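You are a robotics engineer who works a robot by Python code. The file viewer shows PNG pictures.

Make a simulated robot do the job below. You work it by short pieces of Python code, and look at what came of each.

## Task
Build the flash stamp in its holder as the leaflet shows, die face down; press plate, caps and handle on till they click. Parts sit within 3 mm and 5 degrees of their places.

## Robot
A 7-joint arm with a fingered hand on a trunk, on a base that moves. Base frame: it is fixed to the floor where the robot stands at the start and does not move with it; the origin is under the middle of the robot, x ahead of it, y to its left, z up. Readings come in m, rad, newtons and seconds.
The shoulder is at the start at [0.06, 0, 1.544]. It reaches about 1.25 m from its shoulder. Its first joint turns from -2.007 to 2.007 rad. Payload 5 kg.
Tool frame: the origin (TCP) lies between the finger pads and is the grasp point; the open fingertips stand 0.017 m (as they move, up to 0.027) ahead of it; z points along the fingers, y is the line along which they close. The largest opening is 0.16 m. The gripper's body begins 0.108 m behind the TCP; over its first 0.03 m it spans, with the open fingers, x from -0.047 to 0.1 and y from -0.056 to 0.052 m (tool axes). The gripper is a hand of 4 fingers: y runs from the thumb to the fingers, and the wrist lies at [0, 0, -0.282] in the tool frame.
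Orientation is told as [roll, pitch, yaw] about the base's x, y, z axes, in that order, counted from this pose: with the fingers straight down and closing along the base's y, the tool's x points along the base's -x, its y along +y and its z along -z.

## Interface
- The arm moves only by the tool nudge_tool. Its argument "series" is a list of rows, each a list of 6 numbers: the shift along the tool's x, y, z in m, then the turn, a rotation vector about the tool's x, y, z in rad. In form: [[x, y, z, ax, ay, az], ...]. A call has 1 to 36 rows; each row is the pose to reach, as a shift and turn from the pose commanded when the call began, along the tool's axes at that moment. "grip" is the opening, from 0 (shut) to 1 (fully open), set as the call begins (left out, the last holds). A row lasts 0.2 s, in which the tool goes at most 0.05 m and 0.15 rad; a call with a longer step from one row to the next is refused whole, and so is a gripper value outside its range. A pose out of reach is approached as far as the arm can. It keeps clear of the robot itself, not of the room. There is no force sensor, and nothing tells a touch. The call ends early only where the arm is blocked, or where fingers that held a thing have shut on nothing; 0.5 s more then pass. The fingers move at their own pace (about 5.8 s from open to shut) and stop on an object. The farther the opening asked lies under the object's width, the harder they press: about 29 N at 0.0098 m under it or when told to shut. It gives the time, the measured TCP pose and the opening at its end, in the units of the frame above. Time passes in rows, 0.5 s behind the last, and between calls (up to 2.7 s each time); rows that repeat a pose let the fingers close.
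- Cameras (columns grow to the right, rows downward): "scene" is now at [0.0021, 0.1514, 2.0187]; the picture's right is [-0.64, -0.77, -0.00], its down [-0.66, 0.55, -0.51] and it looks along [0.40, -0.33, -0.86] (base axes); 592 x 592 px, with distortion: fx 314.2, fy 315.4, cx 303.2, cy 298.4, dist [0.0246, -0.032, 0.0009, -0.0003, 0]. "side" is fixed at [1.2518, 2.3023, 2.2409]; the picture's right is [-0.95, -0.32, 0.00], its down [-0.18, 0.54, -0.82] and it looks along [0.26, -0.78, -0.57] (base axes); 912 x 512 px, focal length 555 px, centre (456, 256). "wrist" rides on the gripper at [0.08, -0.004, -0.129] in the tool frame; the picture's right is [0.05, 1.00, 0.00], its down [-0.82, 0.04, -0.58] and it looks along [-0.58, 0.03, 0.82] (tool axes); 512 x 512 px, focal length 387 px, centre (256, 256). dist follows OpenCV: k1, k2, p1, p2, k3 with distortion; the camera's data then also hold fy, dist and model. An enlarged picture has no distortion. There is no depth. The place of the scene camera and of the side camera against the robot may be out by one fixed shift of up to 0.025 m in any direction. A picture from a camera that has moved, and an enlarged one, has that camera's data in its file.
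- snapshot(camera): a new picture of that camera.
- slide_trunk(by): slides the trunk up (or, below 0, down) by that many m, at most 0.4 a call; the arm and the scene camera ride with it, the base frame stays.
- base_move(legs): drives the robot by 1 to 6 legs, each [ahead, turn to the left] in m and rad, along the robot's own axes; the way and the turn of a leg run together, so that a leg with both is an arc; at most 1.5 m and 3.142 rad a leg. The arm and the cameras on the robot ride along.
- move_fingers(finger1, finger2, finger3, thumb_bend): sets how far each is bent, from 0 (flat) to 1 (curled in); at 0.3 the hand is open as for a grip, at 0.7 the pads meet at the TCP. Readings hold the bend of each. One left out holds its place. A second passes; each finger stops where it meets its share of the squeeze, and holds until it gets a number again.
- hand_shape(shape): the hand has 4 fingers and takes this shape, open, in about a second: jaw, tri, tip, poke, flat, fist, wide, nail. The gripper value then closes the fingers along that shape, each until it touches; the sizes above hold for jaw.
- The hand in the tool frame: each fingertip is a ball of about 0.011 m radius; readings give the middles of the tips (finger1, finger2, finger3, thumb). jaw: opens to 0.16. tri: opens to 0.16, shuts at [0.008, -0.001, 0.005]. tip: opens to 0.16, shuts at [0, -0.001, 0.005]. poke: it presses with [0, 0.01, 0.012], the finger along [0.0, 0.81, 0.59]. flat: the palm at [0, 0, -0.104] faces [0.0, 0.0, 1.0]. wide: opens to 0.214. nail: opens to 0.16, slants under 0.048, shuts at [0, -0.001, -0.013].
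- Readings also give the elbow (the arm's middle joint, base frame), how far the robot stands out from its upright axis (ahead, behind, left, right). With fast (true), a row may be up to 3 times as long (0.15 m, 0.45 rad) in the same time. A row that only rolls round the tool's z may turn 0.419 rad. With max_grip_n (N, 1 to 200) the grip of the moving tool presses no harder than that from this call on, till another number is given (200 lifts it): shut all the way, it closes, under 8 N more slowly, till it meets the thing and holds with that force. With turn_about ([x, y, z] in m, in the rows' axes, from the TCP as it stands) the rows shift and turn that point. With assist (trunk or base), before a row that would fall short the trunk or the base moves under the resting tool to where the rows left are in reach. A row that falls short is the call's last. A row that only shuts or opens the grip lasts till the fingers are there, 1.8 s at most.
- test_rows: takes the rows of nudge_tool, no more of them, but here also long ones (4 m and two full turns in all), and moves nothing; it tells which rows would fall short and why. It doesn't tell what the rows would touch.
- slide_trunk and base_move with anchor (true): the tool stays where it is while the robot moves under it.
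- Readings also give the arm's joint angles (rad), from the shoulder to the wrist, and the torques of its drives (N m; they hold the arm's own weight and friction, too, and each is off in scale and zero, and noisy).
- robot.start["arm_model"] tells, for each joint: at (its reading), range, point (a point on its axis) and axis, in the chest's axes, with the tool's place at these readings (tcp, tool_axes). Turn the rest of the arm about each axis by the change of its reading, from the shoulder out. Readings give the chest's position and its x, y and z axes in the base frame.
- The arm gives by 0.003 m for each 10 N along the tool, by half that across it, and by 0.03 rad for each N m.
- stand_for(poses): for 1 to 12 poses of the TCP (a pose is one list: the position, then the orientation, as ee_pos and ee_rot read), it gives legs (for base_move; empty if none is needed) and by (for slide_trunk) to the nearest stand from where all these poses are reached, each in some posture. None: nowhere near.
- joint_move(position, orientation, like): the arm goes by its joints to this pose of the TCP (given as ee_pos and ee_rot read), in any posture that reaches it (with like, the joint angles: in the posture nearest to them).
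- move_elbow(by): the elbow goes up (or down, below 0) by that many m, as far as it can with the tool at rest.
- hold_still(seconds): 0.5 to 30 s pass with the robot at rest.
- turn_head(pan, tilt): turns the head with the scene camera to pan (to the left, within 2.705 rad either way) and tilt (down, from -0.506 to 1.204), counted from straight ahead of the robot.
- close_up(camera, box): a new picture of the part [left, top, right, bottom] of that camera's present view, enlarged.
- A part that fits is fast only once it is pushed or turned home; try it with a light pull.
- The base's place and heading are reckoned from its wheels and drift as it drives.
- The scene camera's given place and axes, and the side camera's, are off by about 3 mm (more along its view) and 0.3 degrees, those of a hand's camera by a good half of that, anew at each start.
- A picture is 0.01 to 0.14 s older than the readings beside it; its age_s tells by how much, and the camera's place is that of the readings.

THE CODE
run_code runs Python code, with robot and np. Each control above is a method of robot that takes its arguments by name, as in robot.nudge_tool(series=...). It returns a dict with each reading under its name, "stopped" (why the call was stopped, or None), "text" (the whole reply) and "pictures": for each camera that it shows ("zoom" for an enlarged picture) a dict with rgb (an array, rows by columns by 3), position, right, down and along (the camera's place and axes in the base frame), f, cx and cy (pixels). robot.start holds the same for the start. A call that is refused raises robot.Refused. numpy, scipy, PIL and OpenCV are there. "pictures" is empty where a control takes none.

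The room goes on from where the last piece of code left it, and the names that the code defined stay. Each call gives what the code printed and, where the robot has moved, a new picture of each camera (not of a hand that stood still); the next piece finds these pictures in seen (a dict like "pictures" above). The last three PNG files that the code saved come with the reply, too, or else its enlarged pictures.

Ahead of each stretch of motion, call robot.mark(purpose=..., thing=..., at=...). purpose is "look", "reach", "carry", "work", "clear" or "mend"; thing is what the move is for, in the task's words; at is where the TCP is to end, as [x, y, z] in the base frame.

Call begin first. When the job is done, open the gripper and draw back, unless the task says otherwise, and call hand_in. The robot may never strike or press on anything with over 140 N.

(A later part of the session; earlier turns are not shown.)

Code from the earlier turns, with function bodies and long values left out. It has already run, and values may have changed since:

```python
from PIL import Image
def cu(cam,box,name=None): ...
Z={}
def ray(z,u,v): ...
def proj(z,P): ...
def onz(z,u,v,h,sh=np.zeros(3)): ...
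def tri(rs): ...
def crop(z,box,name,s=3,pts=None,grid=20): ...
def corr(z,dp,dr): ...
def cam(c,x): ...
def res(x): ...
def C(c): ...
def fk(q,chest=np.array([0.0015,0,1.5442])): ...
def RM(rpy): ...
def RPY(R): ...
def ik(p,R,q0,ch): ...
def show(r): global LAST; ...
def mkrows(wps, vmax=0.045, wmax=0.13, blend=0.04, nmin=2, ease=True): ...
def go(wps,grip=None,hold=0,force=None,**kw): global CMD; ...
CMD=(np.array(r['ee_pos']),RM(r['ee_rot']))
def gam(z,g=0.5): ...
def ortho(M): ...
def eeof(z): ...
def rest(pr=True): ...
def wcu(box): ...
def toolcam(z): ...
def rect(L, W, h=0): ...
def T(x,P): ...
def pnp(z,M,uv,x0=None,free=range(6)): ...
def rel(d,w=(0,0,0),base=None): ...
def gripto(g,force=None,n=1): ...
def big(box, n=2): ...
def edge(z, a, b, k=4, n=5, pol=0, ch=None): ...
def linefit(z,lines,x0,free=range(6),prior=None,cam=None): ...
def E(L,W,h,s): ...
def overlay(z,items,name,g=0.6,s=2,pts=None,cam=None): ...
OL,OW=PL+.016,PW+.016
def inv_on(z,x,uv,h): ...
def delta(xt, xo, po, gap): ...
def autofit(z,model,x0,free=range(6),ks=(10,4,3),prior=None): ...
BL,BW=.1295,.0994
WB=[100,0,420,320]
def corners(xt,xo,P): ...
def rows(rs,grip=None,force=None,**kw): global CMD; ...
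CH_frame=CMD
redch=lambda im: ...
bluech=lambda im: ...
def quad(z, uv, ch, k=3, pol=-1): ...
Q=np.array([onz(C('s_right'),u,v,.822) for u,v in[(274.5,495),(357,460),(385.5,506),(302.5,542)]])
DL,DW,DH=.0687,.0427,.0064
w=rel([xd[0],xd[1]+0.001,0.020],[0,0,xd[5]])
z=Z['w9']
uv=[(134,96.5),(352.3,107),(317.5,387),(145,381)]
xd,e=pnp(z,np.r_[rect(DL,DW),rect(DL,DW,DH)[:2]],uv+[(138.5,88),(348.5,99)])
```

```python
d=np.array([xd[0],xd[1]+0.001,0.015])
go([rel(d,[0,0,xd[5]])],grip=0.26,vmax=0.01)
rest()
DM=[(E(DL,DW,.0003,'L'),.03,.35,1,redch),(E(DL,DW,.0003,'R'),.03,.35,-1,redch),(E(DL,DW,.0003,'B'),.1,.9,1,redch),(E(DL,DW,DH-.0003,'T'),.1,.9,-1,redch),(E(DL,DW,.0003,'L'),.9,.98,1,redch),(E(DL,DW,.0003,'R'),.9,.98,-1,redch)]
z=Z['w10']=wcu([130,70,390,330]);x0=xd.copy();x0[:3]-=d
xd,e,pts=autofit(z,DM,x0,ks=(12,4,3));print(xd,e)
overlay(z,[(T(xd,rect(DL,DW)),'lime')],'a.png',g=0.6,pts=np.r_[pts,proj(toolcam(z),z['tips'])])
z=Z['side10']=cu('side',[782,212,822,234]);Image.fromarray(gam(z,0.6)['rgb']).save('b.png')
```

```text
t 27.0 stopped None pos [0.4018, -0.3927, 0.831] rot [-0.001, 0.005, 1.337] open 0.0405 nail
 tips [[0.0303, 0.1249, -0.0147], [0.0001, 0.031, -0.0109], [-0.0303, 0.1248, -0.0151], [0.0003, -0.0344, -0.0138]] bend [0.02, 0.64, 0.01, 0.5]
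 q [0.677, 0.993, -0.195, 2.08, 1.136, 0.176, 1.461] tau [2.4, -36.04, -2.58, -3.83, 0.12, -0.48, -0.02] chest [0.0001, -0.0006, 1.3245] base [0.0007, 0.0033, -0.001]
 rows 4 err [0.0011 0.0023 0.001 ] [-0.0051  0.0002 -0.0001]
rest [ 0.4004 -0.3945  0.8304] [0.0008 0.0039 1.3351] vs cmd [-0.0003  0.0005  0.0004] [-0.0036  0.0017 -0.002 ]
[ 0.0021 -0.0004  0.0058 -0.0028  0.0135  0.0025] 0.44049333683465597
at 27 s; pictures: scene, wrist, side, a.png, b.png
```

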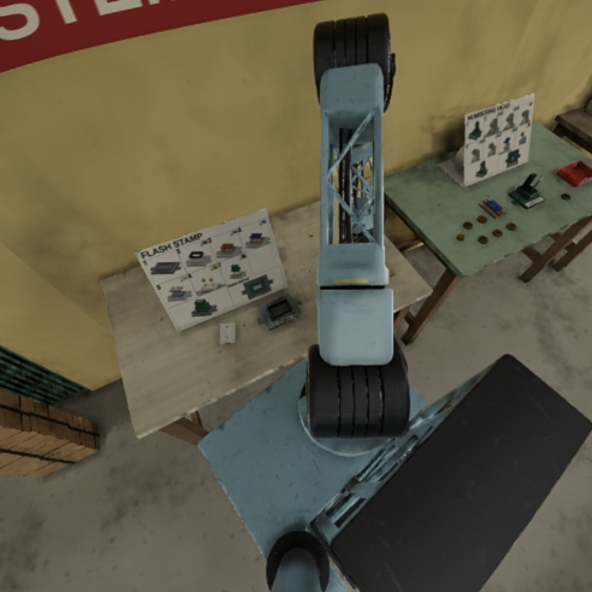

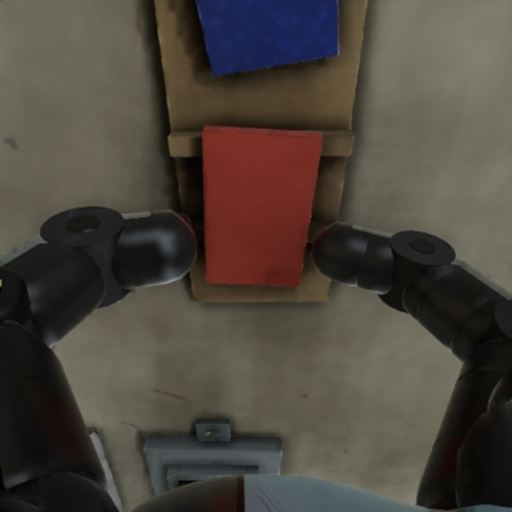

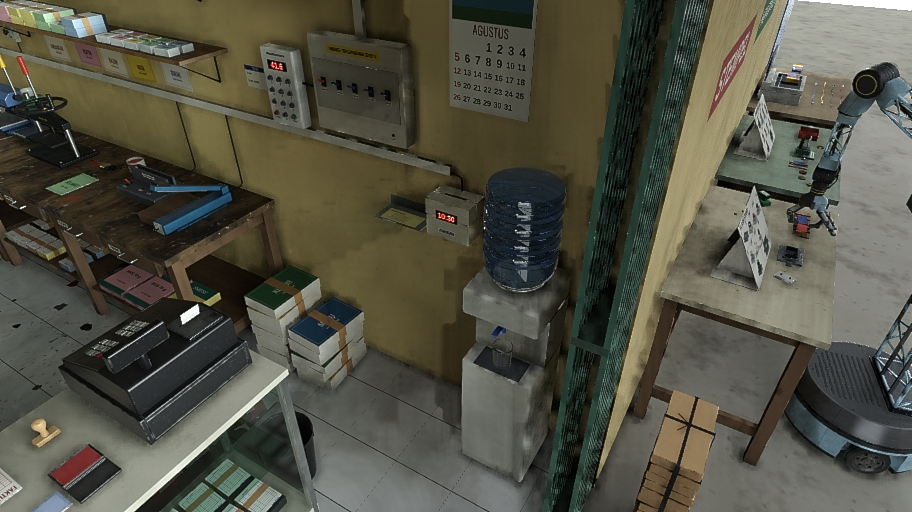

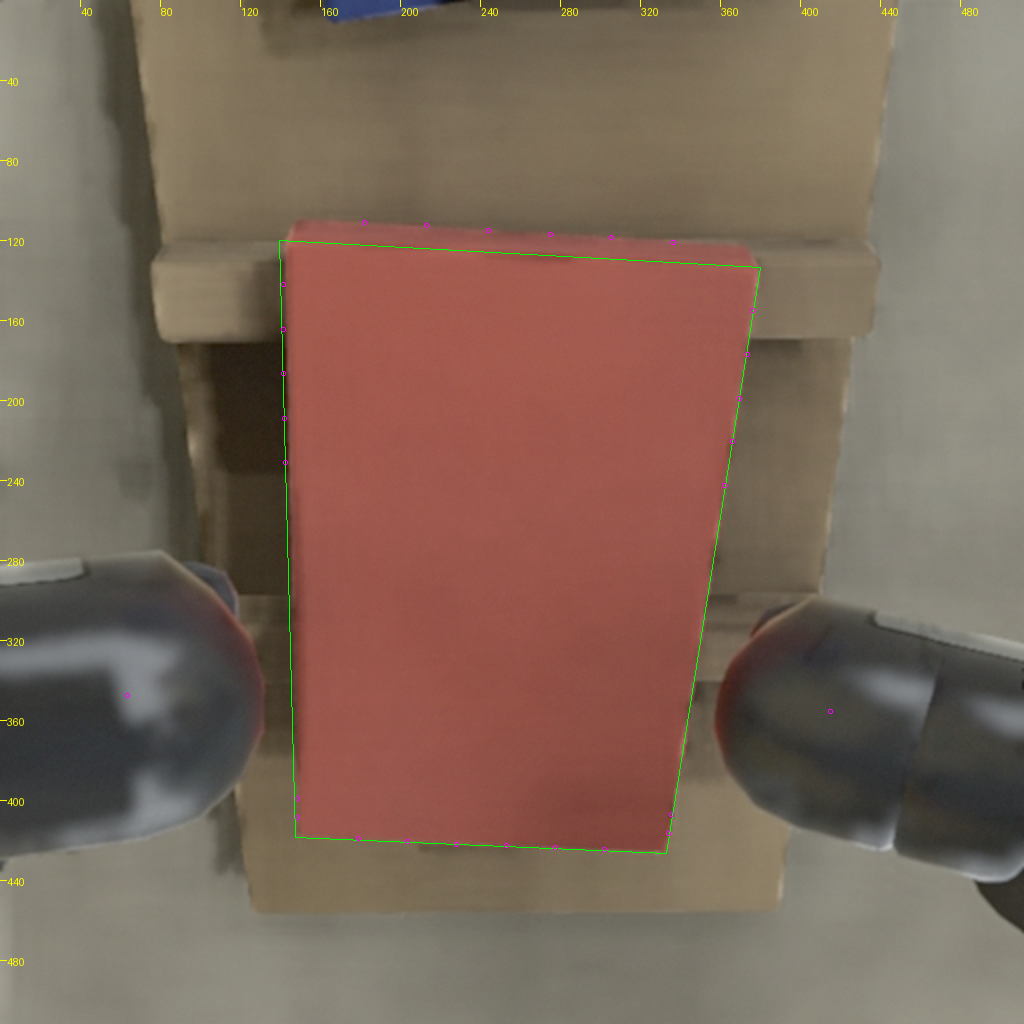

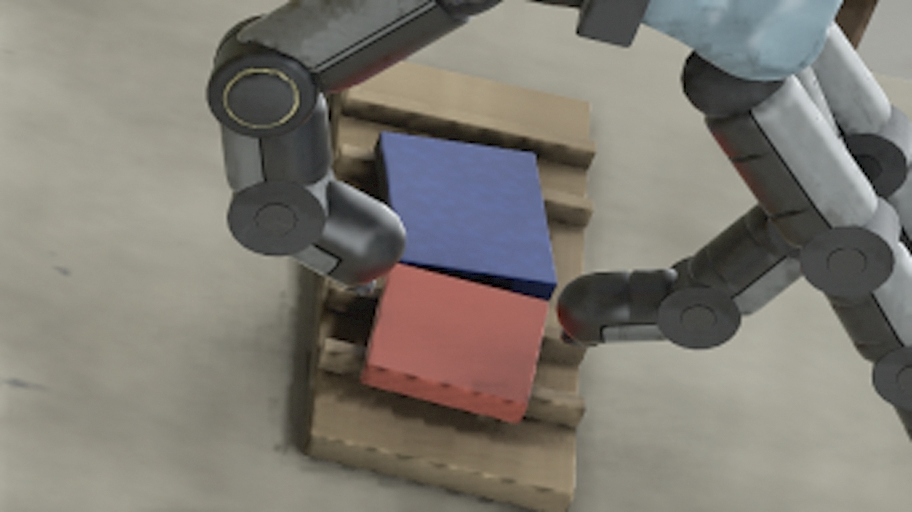

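```python
redl=lambda im:(im[...,0]-im[...,1])/10
grn=lambda im:-im[...,1]/10
def DMod(ch,parts=((.03,.35),(.9,.98)),L=None,W=None,H=None):
    L=L or DL;W=W or DW;H=H or DH
    m=[(E(L,W,.0003,'B'),.1,.9,1,ch),(E(L,W,H-.0003,'T'),.1,.9,-1,ch)]
    for a,b in parts: m+=[(E(L,W,.0003,'L'),a,b,1,ch),(E(L,W,.0003,'R'),a,b,-1,ch)]
    return m
z2=Z['w10b']=wcu([175,120,350,295])
for ch in(redl,grn):
    for zz in(Z['w10'],z2):
        x,e,pts=autofit(zz,DMod(ch),xd,ks=(4,3));print(x,e)
xd,e,pts=autofit(z2,DMod(redl),xd,ks=(4,3))
overlay(z2,[],'a.png',g=0.8,pts=pts)
def extcam(ze,zw,Pt,uv):
    # outside camera expressed in the tool frame, re-centred on known points
    p,R=zw['ee'];c=dict(ze);c['position']=R.T@(ze['position']-p)
    for k in('right','down','along'):c[k]=R.T@ze[k]
    dd=np.array(uv)-proj(c,Pt);c['cx']+=dd[:,0].mean();c['cy']+=dd[:,1].mean();print('res',dd-dd.mean(0))
    return c
sc=extcam(Z['side10'],Z['w10'],T(xd,rect(DL,DW)),[(391,263),(548,301),(525,402),(364,366)])
def onx(c,u,v,x):
    o,d=ray(c,u,v);return o+d*(x-o[0])/d[0]
wc=toolcam(Z['w10'])
for a in(.004,.005,.006,.007):
    print(a,'thumb',onx(wc,99,281,a),onx(sc,365,293,-a),'finger',onx(wc,395,302,a),onx(sc,577,346,-a))
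print(proj(sc,Z['w10']['tips']))
crop(gam(Z['side10'],0.6),(300,190,640,430),'b.png',3,pts=proj(sc,Z['w10']['tips']))
```

```text
[ 0.0018 -0.0002  0.0067 -0.0003 -0.0005  0.0043] 0.21002850910771498
[ 0.0018 -0.0002  0.0066 -0.0021 -0.0003  0.0041] 0.14007015077911117
[ 0.0019 -0.0005  0.0059 -0.0149  0.0231 -0.0045] 0.9643119145323167
[ 0.0022 -0.0005  0.0061 -0.0168  0.0035 -0.0017] 1.0180697828362506
res [[ 0.3445  0.5947]
 [ 0.3705 -0.4664]
 [ 0.3433 -2.3049]
 [-1.0582  2.1767]]
0.004 thumb [ 0.004  -0.0307  0.005 ] [-0.004  -0.0271 -0.0017] finger [0.004  0.0285 0.0021] [-0.004   0.0299 -0.0018]
0.005 thumb [ 0.005  -0.0304  0.0032] [-0.005  -0.0271 -0.0022] finger [0.005  0.0281 0.0004] [-0.005   0.0298 -0.0023]
0.006 thumb [ 0.006  -0.03    0.0014] [-0.006  -0.0272 -0.0027] finger [ 0.006   0.0277 -0.0014] [-0.006   0.0297 -0.0028]
0.007 thumb [ 0.007  -0.0297 -0.0003] [-0.007  -0.0273 -0.0032] finger [ 0.007   0.0272 -0.0031] [-0.007   0.0296 -0.0033]
[[964.1398 346.7746]
 [593.7989 314.6482]
 [951.2291 439.2169]
 [353.756  245.5389]]
at 27 s; pictures: a.png, b.png
```

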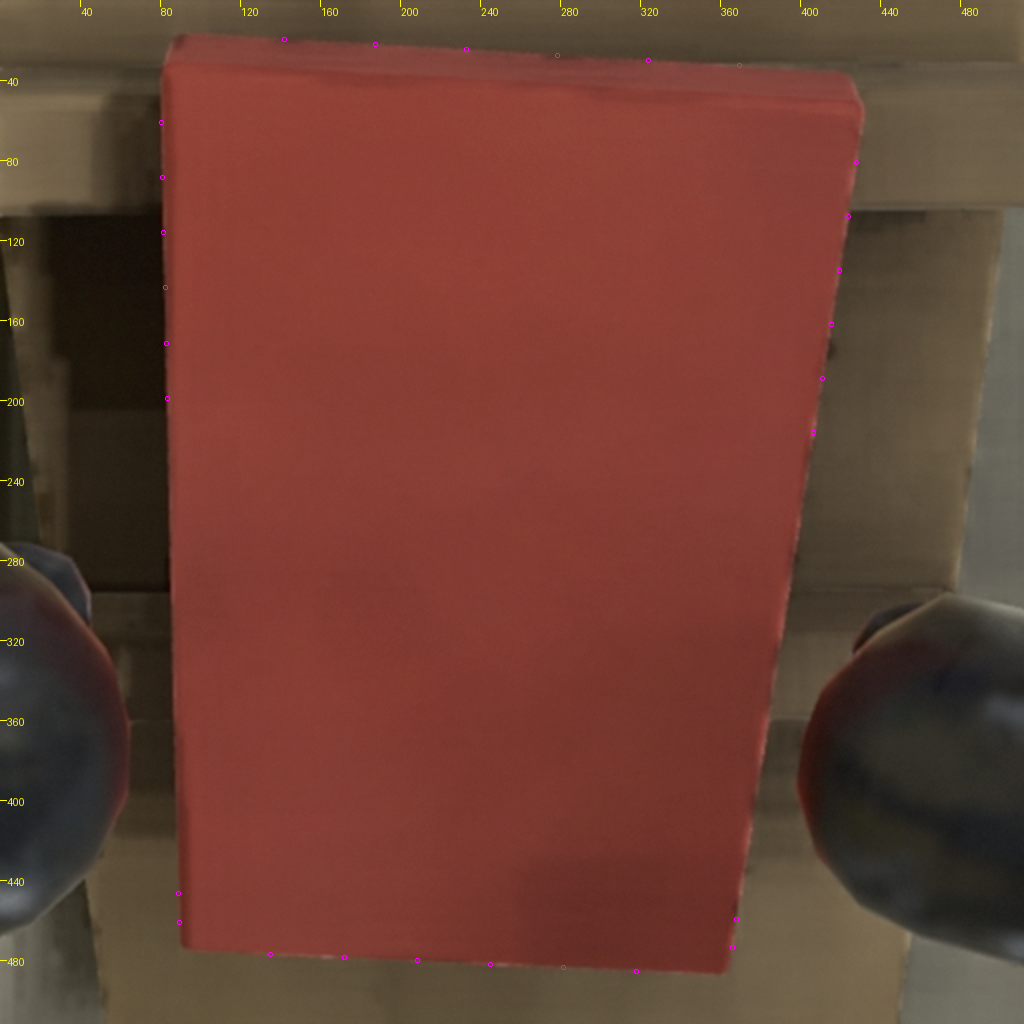

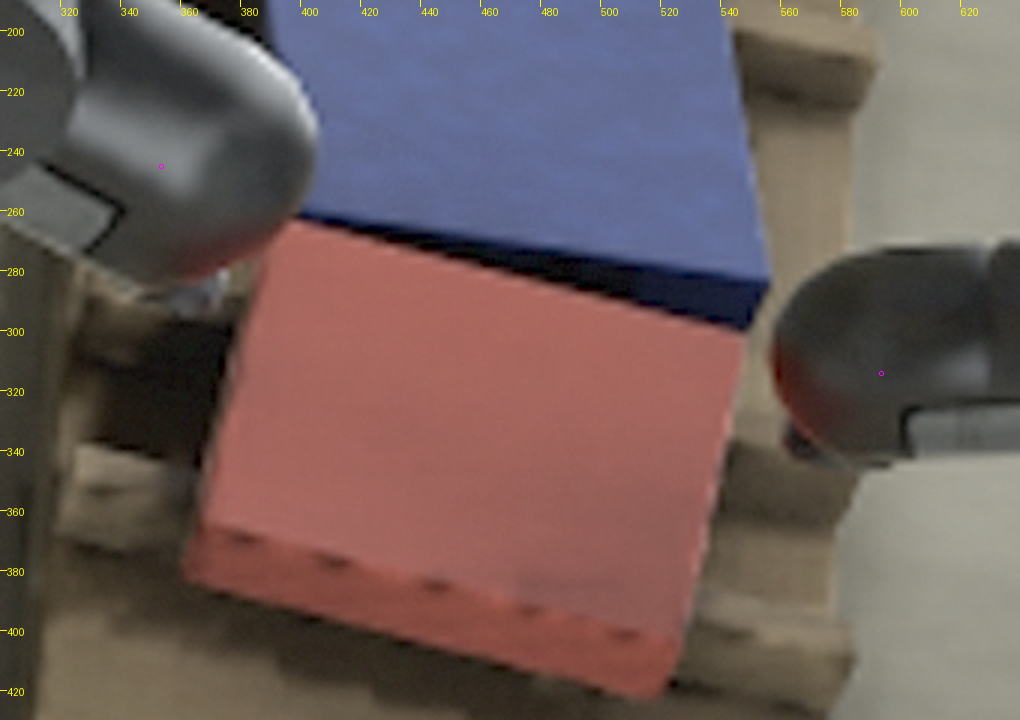

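```python
d=np.array([.0012,.0008,.0119])
go([rel(d,[0,0,.003])],vmax=0.008)
rest()
WD=[170,125,360,315]
z=Z['w11']=wcu(WD);x0=xd.copy();x0[:3]-=d
xd,e,pts=autofit(z,DMod(redl),x0,ks=(14,4,3));print(xd,e)
overlay(z,[],'a.png',g=0.6,pts=np.r_[pts,proj(toolcam(z),z['tips'])])
z=Z['side11']=cu('side',[782,212,822,234]);crop(gam(z,0.6),(300,190,640,430),'b.png',3)
```

```text
t 28.1 stopped None pos [0.3999, -0.3943, 0.8162] rot [-0.001, 0.005, 1.337] open 0.0408 nail
 tips [[0.0303, 0.1249, -0.0147], [0.0001, 0.031, -0.0109], [-0.0303, 0.1248, -0.0151], [0.0003, -0.0344, -0.0138]] bend [0.01, 0.64, 0.01, 0.5]
 q [0.709, 1.018, -0.168, 2.065, 1.147, 0.152, 1.436] tau [2.57, -38.07, -1.89, -2.39, 0.15, -0.38, -0.18] chest [-0.0001, -0.0006, 1.3245] base [0.0007, 0.0033, -0.001]
 rows 4 err [ 0.0002  0.0016 -0.0019] [-0.0051  0.0002  0.0029]
rest [ 0.3999 -0.3964  0.8163] [-0.0006  0.0048  1.3347] vs cmd [ 0.0002 -0.0005 -0.0018] [-0.0048  0.0005  0.0006]
[-0.0013 -0.0017 -0.0066 -0.0015 -0.0036  0.0049] 0.2049930170238355
at 28 s; pictures: scene, wrist, side, a.png, b.png
```

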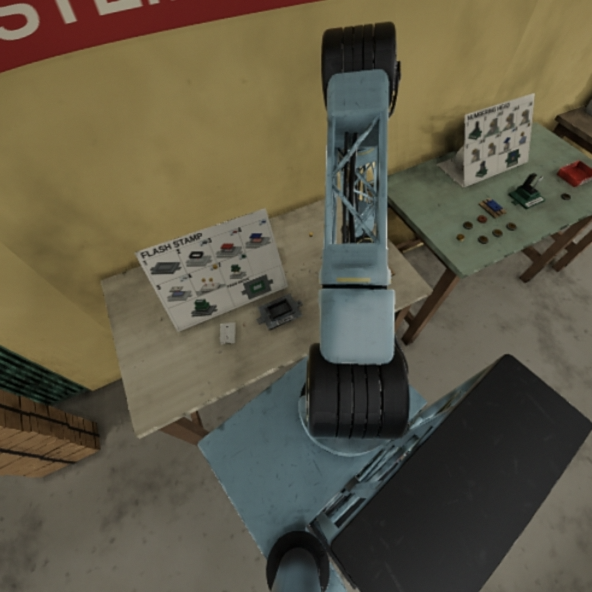

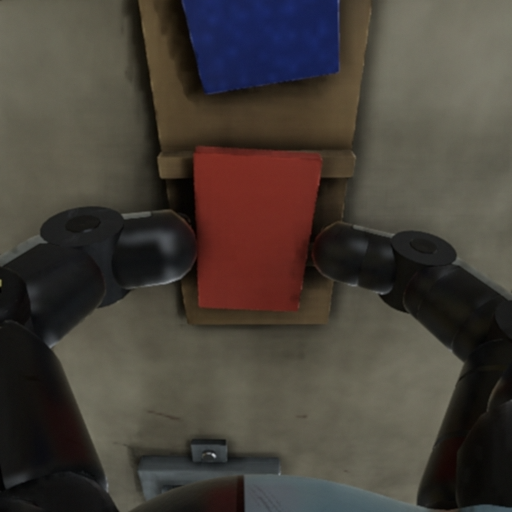

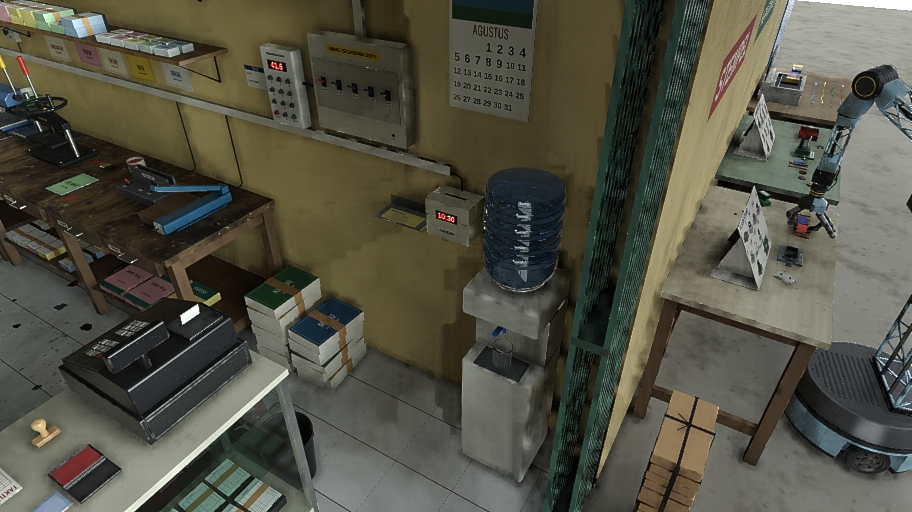

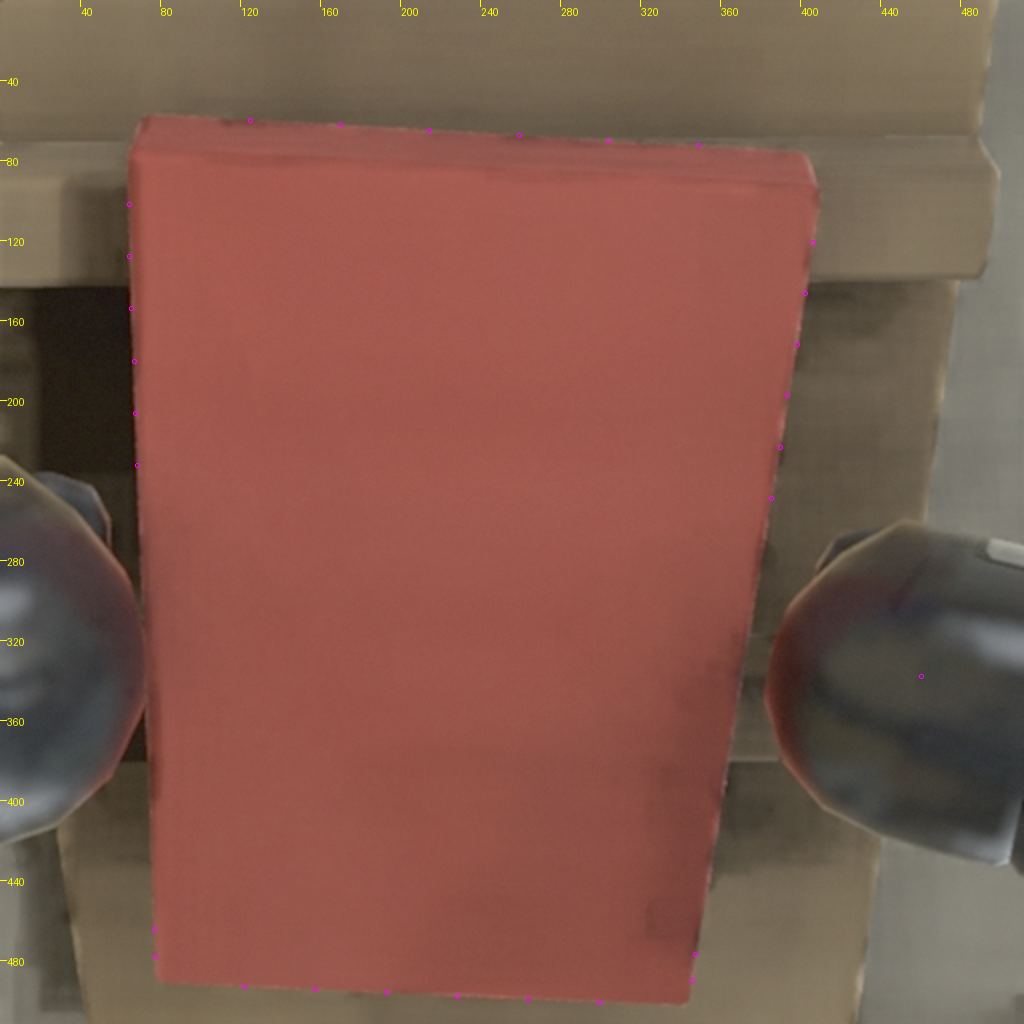

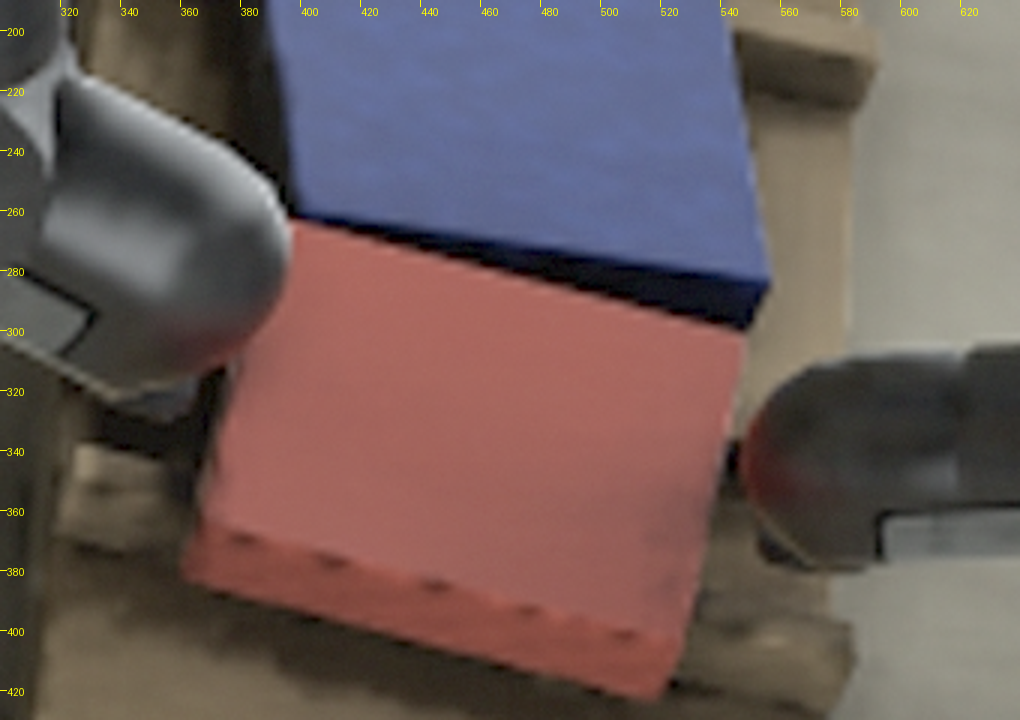

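```python
d=np.array([-.0016,-.0006,-.0011])
rows([d])
z=Z['w12']=wcu(WD);x0=xd.copy();x0[:3]-=d
xd,e,pts=autofit(z,DMod(redl),x0,ks=(14,4,3));print(xd,e)
```

```text
t 28.6 stopped None pos [0.3998, -0.3957, 0.8173] rot [-0.001, 0.005, 1.337] open 0.0408 nail
 tips [[0.0303, 0.1249, -0.0147], [0.0001, 0.031, -0.0109], [-0.0303, 0.1248, -0.0151], [0.0003, -0.0344, -0.0138]] bend [0.01, 0.64, 0.01, 0.5]
 q [0.703, 1.014, -0.169, 2.066, 1.147, 0.154, 1.44] tau [1.87, -37.93, -2.77, -2.36, 0.08, -0.31, 0.01] chest [0.0001, -0.0004, 1.3244] base [0.0007, 0.0033, -0.001]
[-0.0001 -0.001  -0.0054 -0.0032 -0.0027  0.0025] 0.24195023436058405
at 29 s; pictures: scene, wrist, side, 099_zoom.png
```

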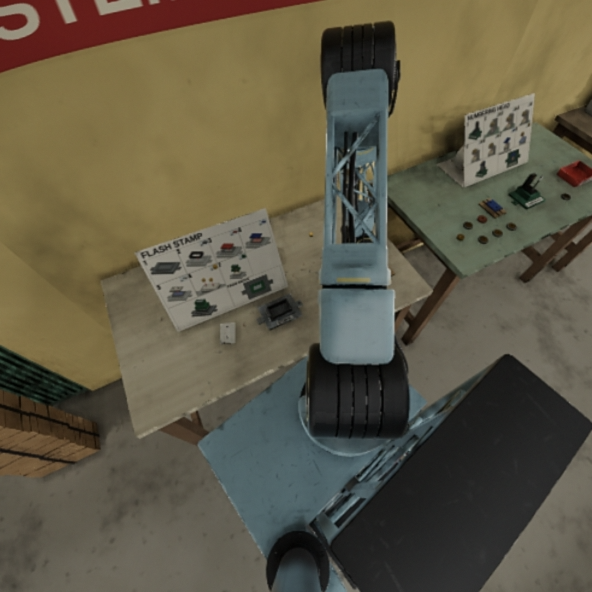

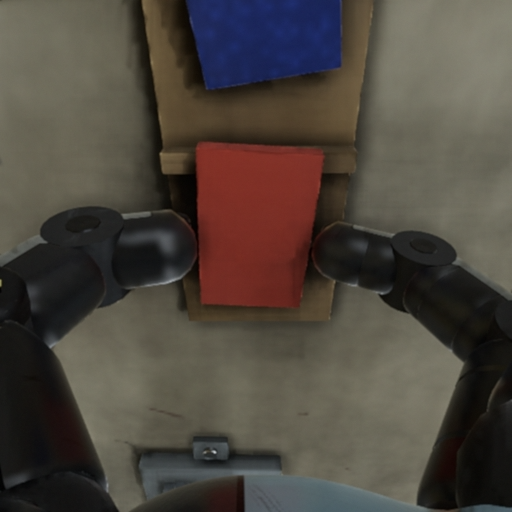

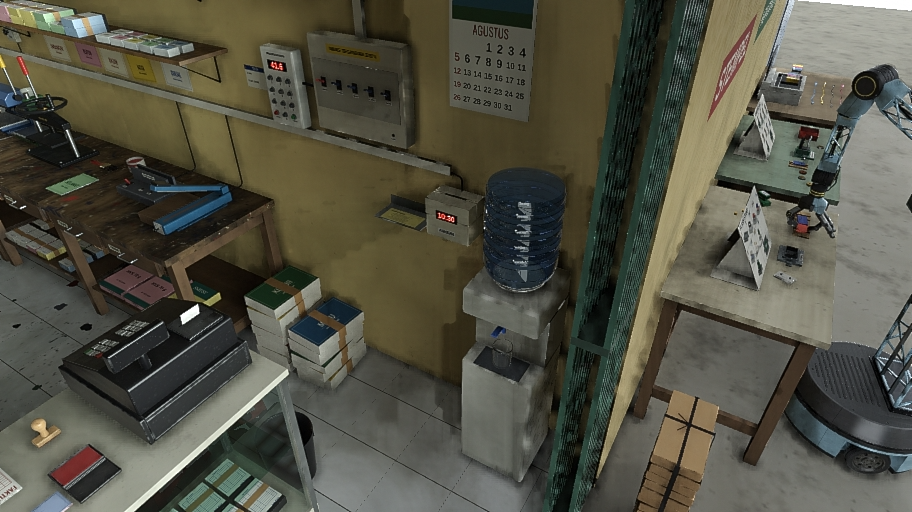

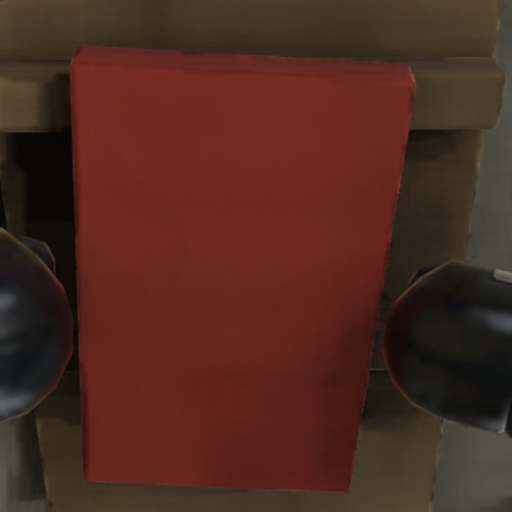

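```python
gripto(0,force=5)
z=Z['w13']=wcu(WD)
xd,e,pts=autofit(z,DMod(redl),xd,ks=(14,4,3));print(xd,e)
overlay(z,[(T(xd,rect(DL,DW)),'lime')],'a.png',g=0.6,pts=np.r_[pts,proj(toolcam(z),z['tips'])])
z=cu('side',[782,212,822,234]);crop(gam(z,0.6),(300,190,640,430),'b.png',3)
```

```text
t 29.7 stopped None pos [0.3997, -0.3956, 0.8176] rot [-0.001, 0.005, 1.337] open 0.0339 nail
 tips [[0.0303, 0.1171, -0.008], [0.0001, 0.028, -0.0121], [-0.0302, 0.1171, -0.0082], [0.0002, -0.0313, -0.0141]] bend [0.09, 0.67, 0.09, 0.51]
 q [0.702, 1.014, -0.171, 2.066, 1.145, 0.155, 1.442] tau [2.06, -37.09, -2.28, -3.75, 0.22, -0.39, -0.05] chest [0.0001, -0.0004, 1.3244] base [0.0007, 0.0033, -0.001]
[-0.0001 -0.001  -0.0052  0.0068 -0.0024 -0.0005] 0.18185767403003805
at 30 s; pictures: scene, wrist, side, a.png, b.png
```

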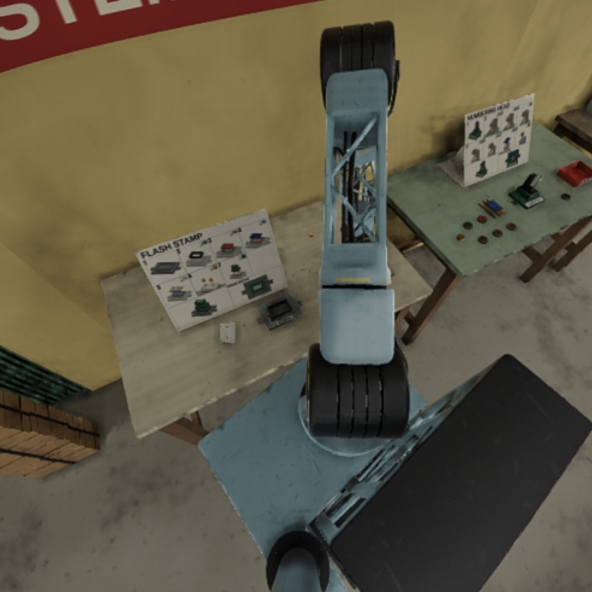

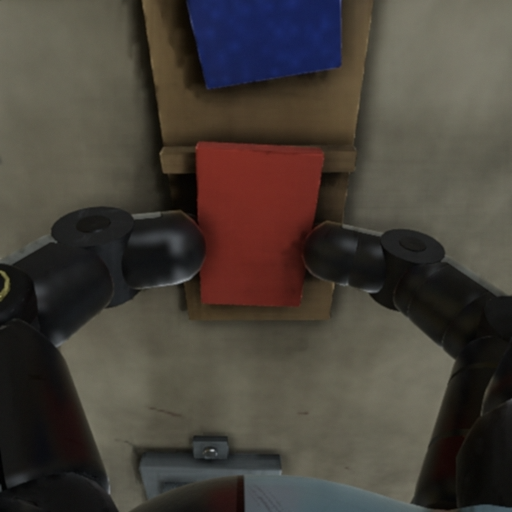

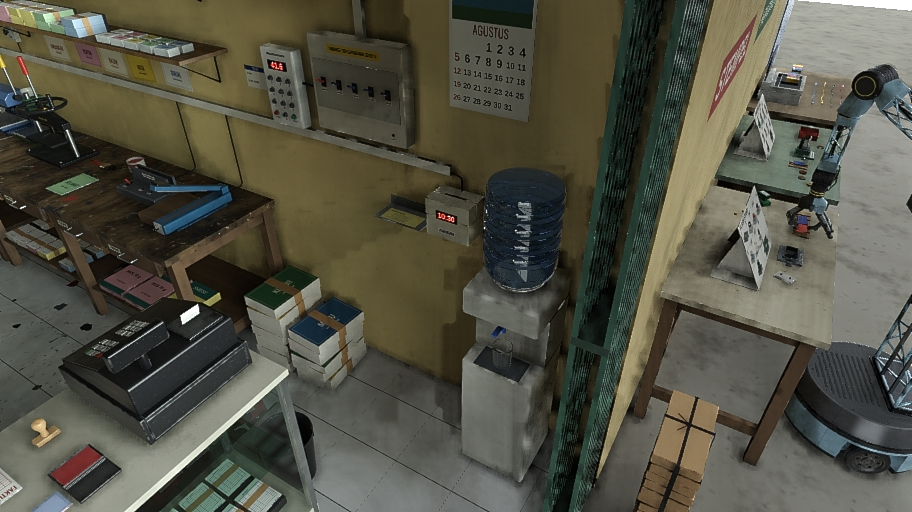

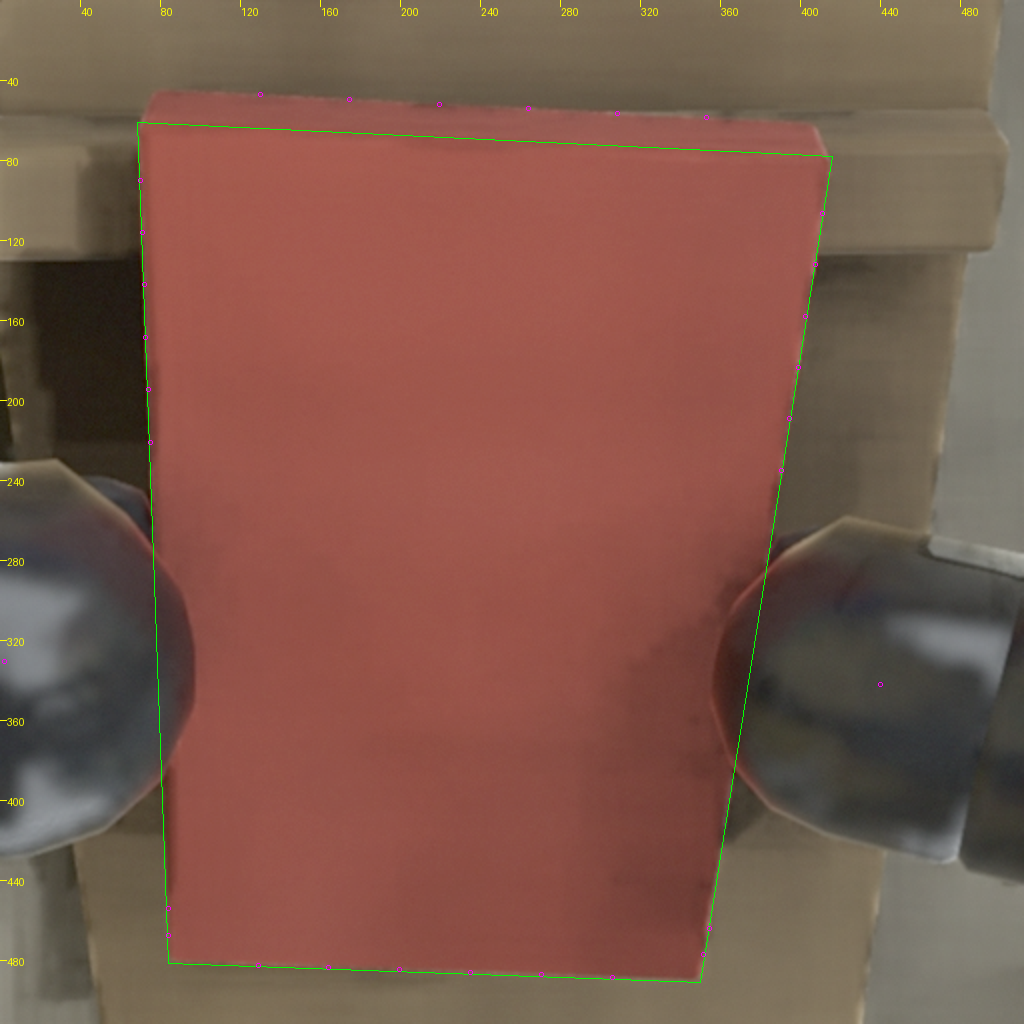

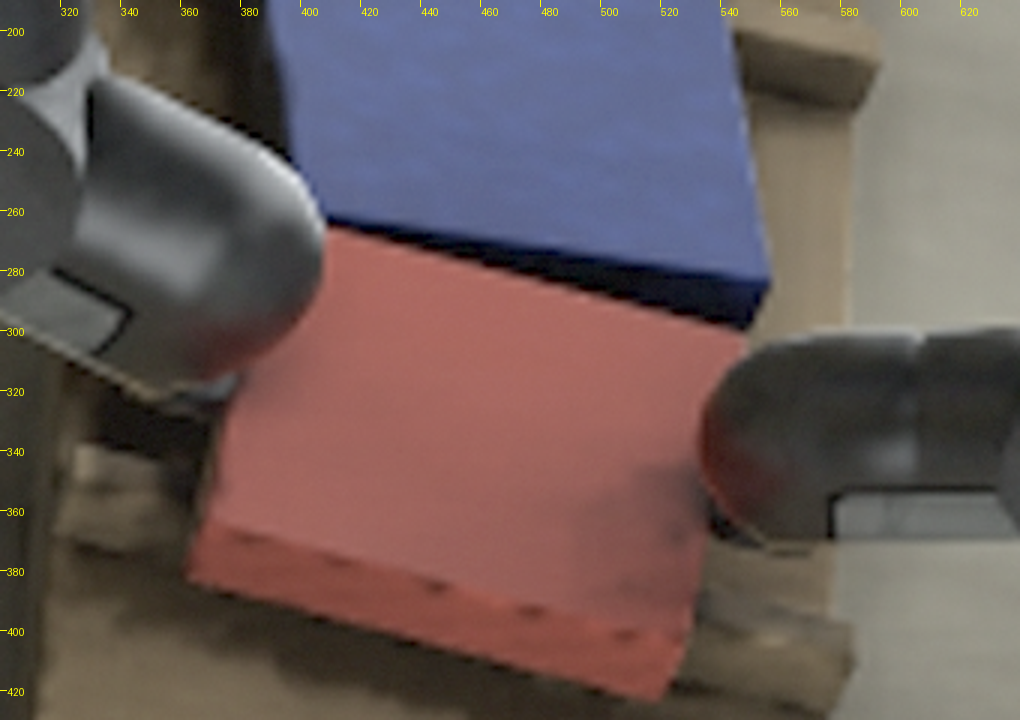

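```python
robot.mark(purpose='carry',thing='die',at=[0.482,-0.146,0.833])
CD_grasp=CMD
rows([[0,0,-.005],[0,0,-.013],[0,0,-.021]])
z=Z['w14']=wcu(WD)
xd,e,pts=autofit(z,DMod(redl),xd,ks=(14,4,3));print(xd,e)
overlay(z,[(T(xd,rect(DL,DW)),'lime')],'a.png',g=0.6,pts=np.r_[pts,proj(toolcam(z),z['tips'])])
z=cu('side',[782,208,822,230]);Image.fromarray(gam(z,0.6)['rgb']).save('b.png')
Z['w14b']=wcu([170,0,360,190])
```

```text
t 30.7 stopped None pos [0.4013, -0.3938, 0.8392] rot [-0.001, 0.005, 1.337] open 0.0343 nail
 tips [[0.0302, 0.1013, 0.0023], [0.0001, 0.028, -0.0121], [-0.0299, 0.0999, 0.0017], [0.0002, -0.0313, -0.0141]] bend [0.22, 0.67, 0.21, 0.51]
 q [0.665, 0.976, -0.215, 2.089, 1.129, 0.192, 1.47] tau [2.45, -35.36, -3.59, -4.43, 0.12, -0.6, -0.07] chest [0.0001, -0.0003, 1.3245] base [0.0007, 0.0033, -0.001]
[-0.0001 -0.0011 -0.005   0.0093 -0.0035 -0.0007] 0.21401066990019105
at 31 s; pictures: scene, wrist, side, a.png, b.png
```

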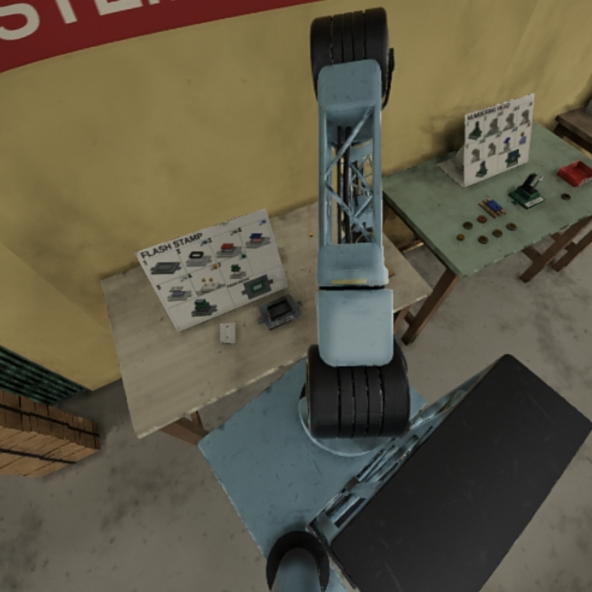

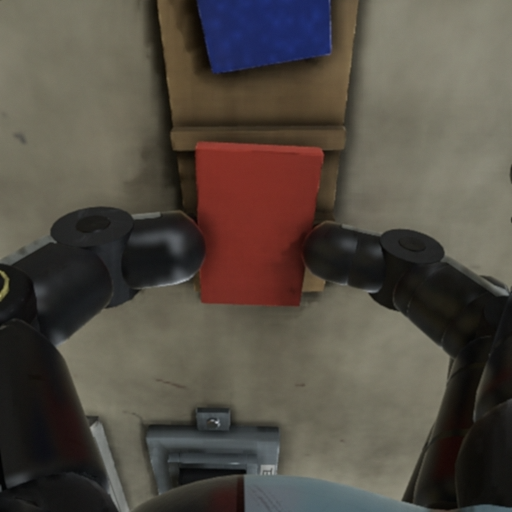

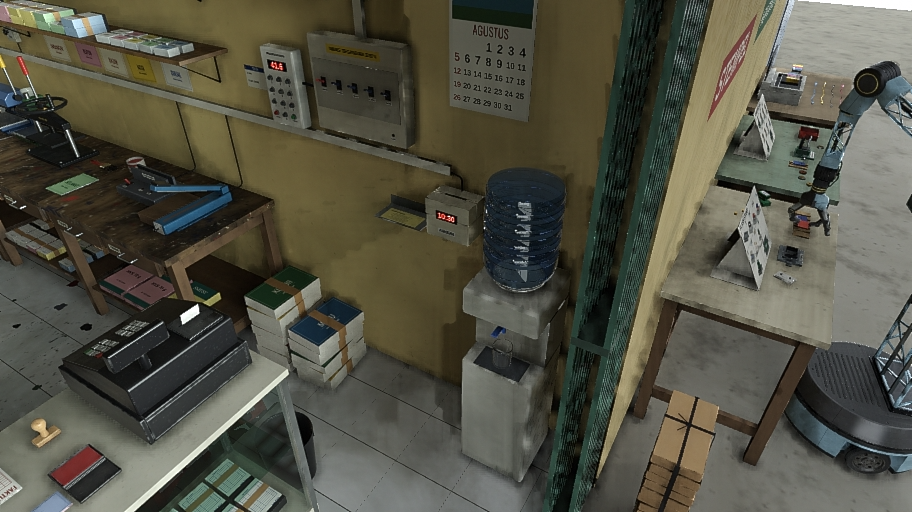

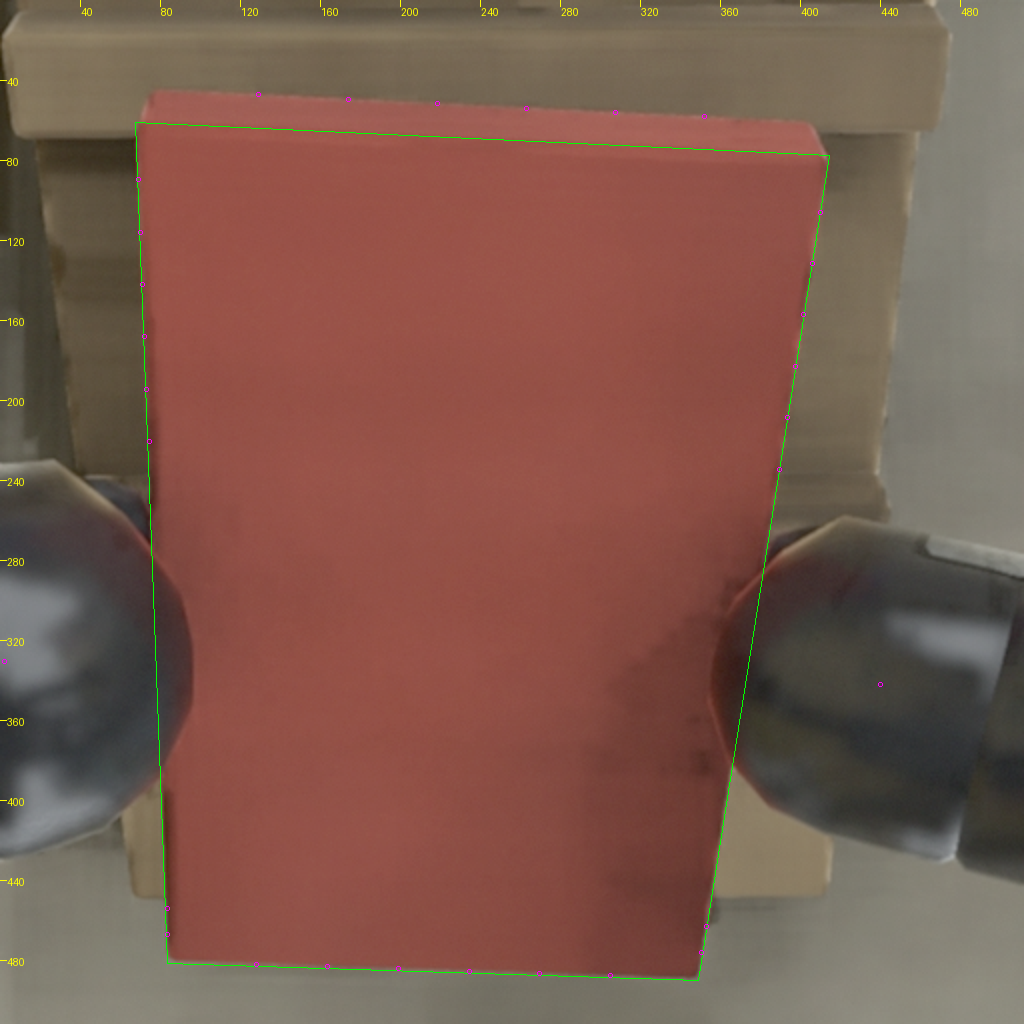

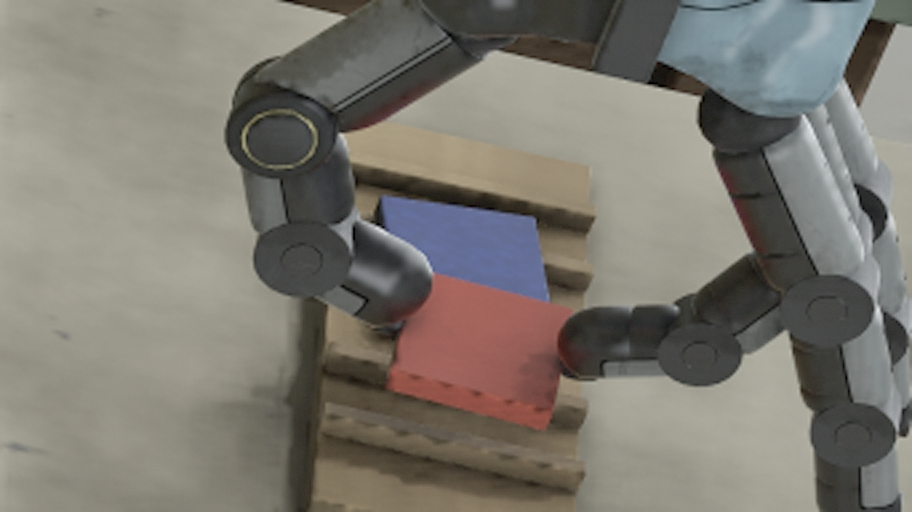

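```python
w=rel([.0005,.0016,.0048-.020],base=CH_frame);p=CMD[0]
go([([p[0],p[1],0.872],CMD[1]),([w[0][0]-0.002,w[0][1]-0.008,0.875],w[1]),w],vmax=0.035,blend=0.04)
rest()
z=Z['w15d']=wcu(WD)
xd,e,pts=autofit(z,DMod(redl),xd,ks=(10,4,3));print(xd,e)
z=Z['w15']=wcu(WB)
HM=[(E(BL,BW,.009,'L'),.03,.5,0),(E(BL,BW,.009,'R'),.03,.22,0),(E(BL,BW,.019,'T'),.05,.36,0),(E(BL,BW,.019,'T'),.66,.95,0),
    (E(OL,OW,0,'L'),.03,.5,0),(E(OL,OW,0,'R'),.03,.5,0),(E(OL,OW,.008,'T'),.15,.85,0)]
xh,e,pts=autofit(z,HM,[-.0005,-.0011,.0328,0,0,0],ks=(10,4,3),free=[0,1,2,5]);print(xh,e)
overlay(z,[(T(xh,rect(OL,OW)),'lime')],'a.png',pts=pts)
z=cu('side',[770,228,830,268]);Image.fromarray(gam(z,0.6)['rgb']).save('b.png')
```

```text
t 33.4 stopped None pos [0.48, -0.1454, 0.8546] rot [-0.007, 0.005, 1.362] open 0.034 nail
 tips [[0.0302, 0.1013, 0.0023], [0.0001, 0.028, -0.0121], [-0.0299, 0.0999, 0.0017], [0.0002, -0.0313, -0.0141]] bend [0.22, 0.67, 0.21, 0.51]
 q [0.539, 0.927, 0.22, 2.279, 1.248, -0.188, 1.702] tau [2.31, -33.57, 4.17, -1.87, 0.03, -0.44, -0.07] chest [0.0, -0.0003, 1.3245] base [0.0007, 0.0033, -0.001]
 rows 11 err [-0.0001  0.0004 -0.0001] [-0.0017 -0.0008  0.0036]
rest [ 0.4788 -0.1457  0.8527] [-0.0099  0.0038  1.3603] vs cmd [-0.0013  0.0001 -0.002 ] [-0.0012 -0.0039  0.0019]
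[ 0.     -0.0011 -0.005   0.0152 -0.0027 -0.0014] 0.2630874899240955
[-0.0016 -0.0009  0.0324  0.      0.      0.0008] 0.27493358607206575
at 33 s; pictures: scene, wrist, side, a.png, b.png
```

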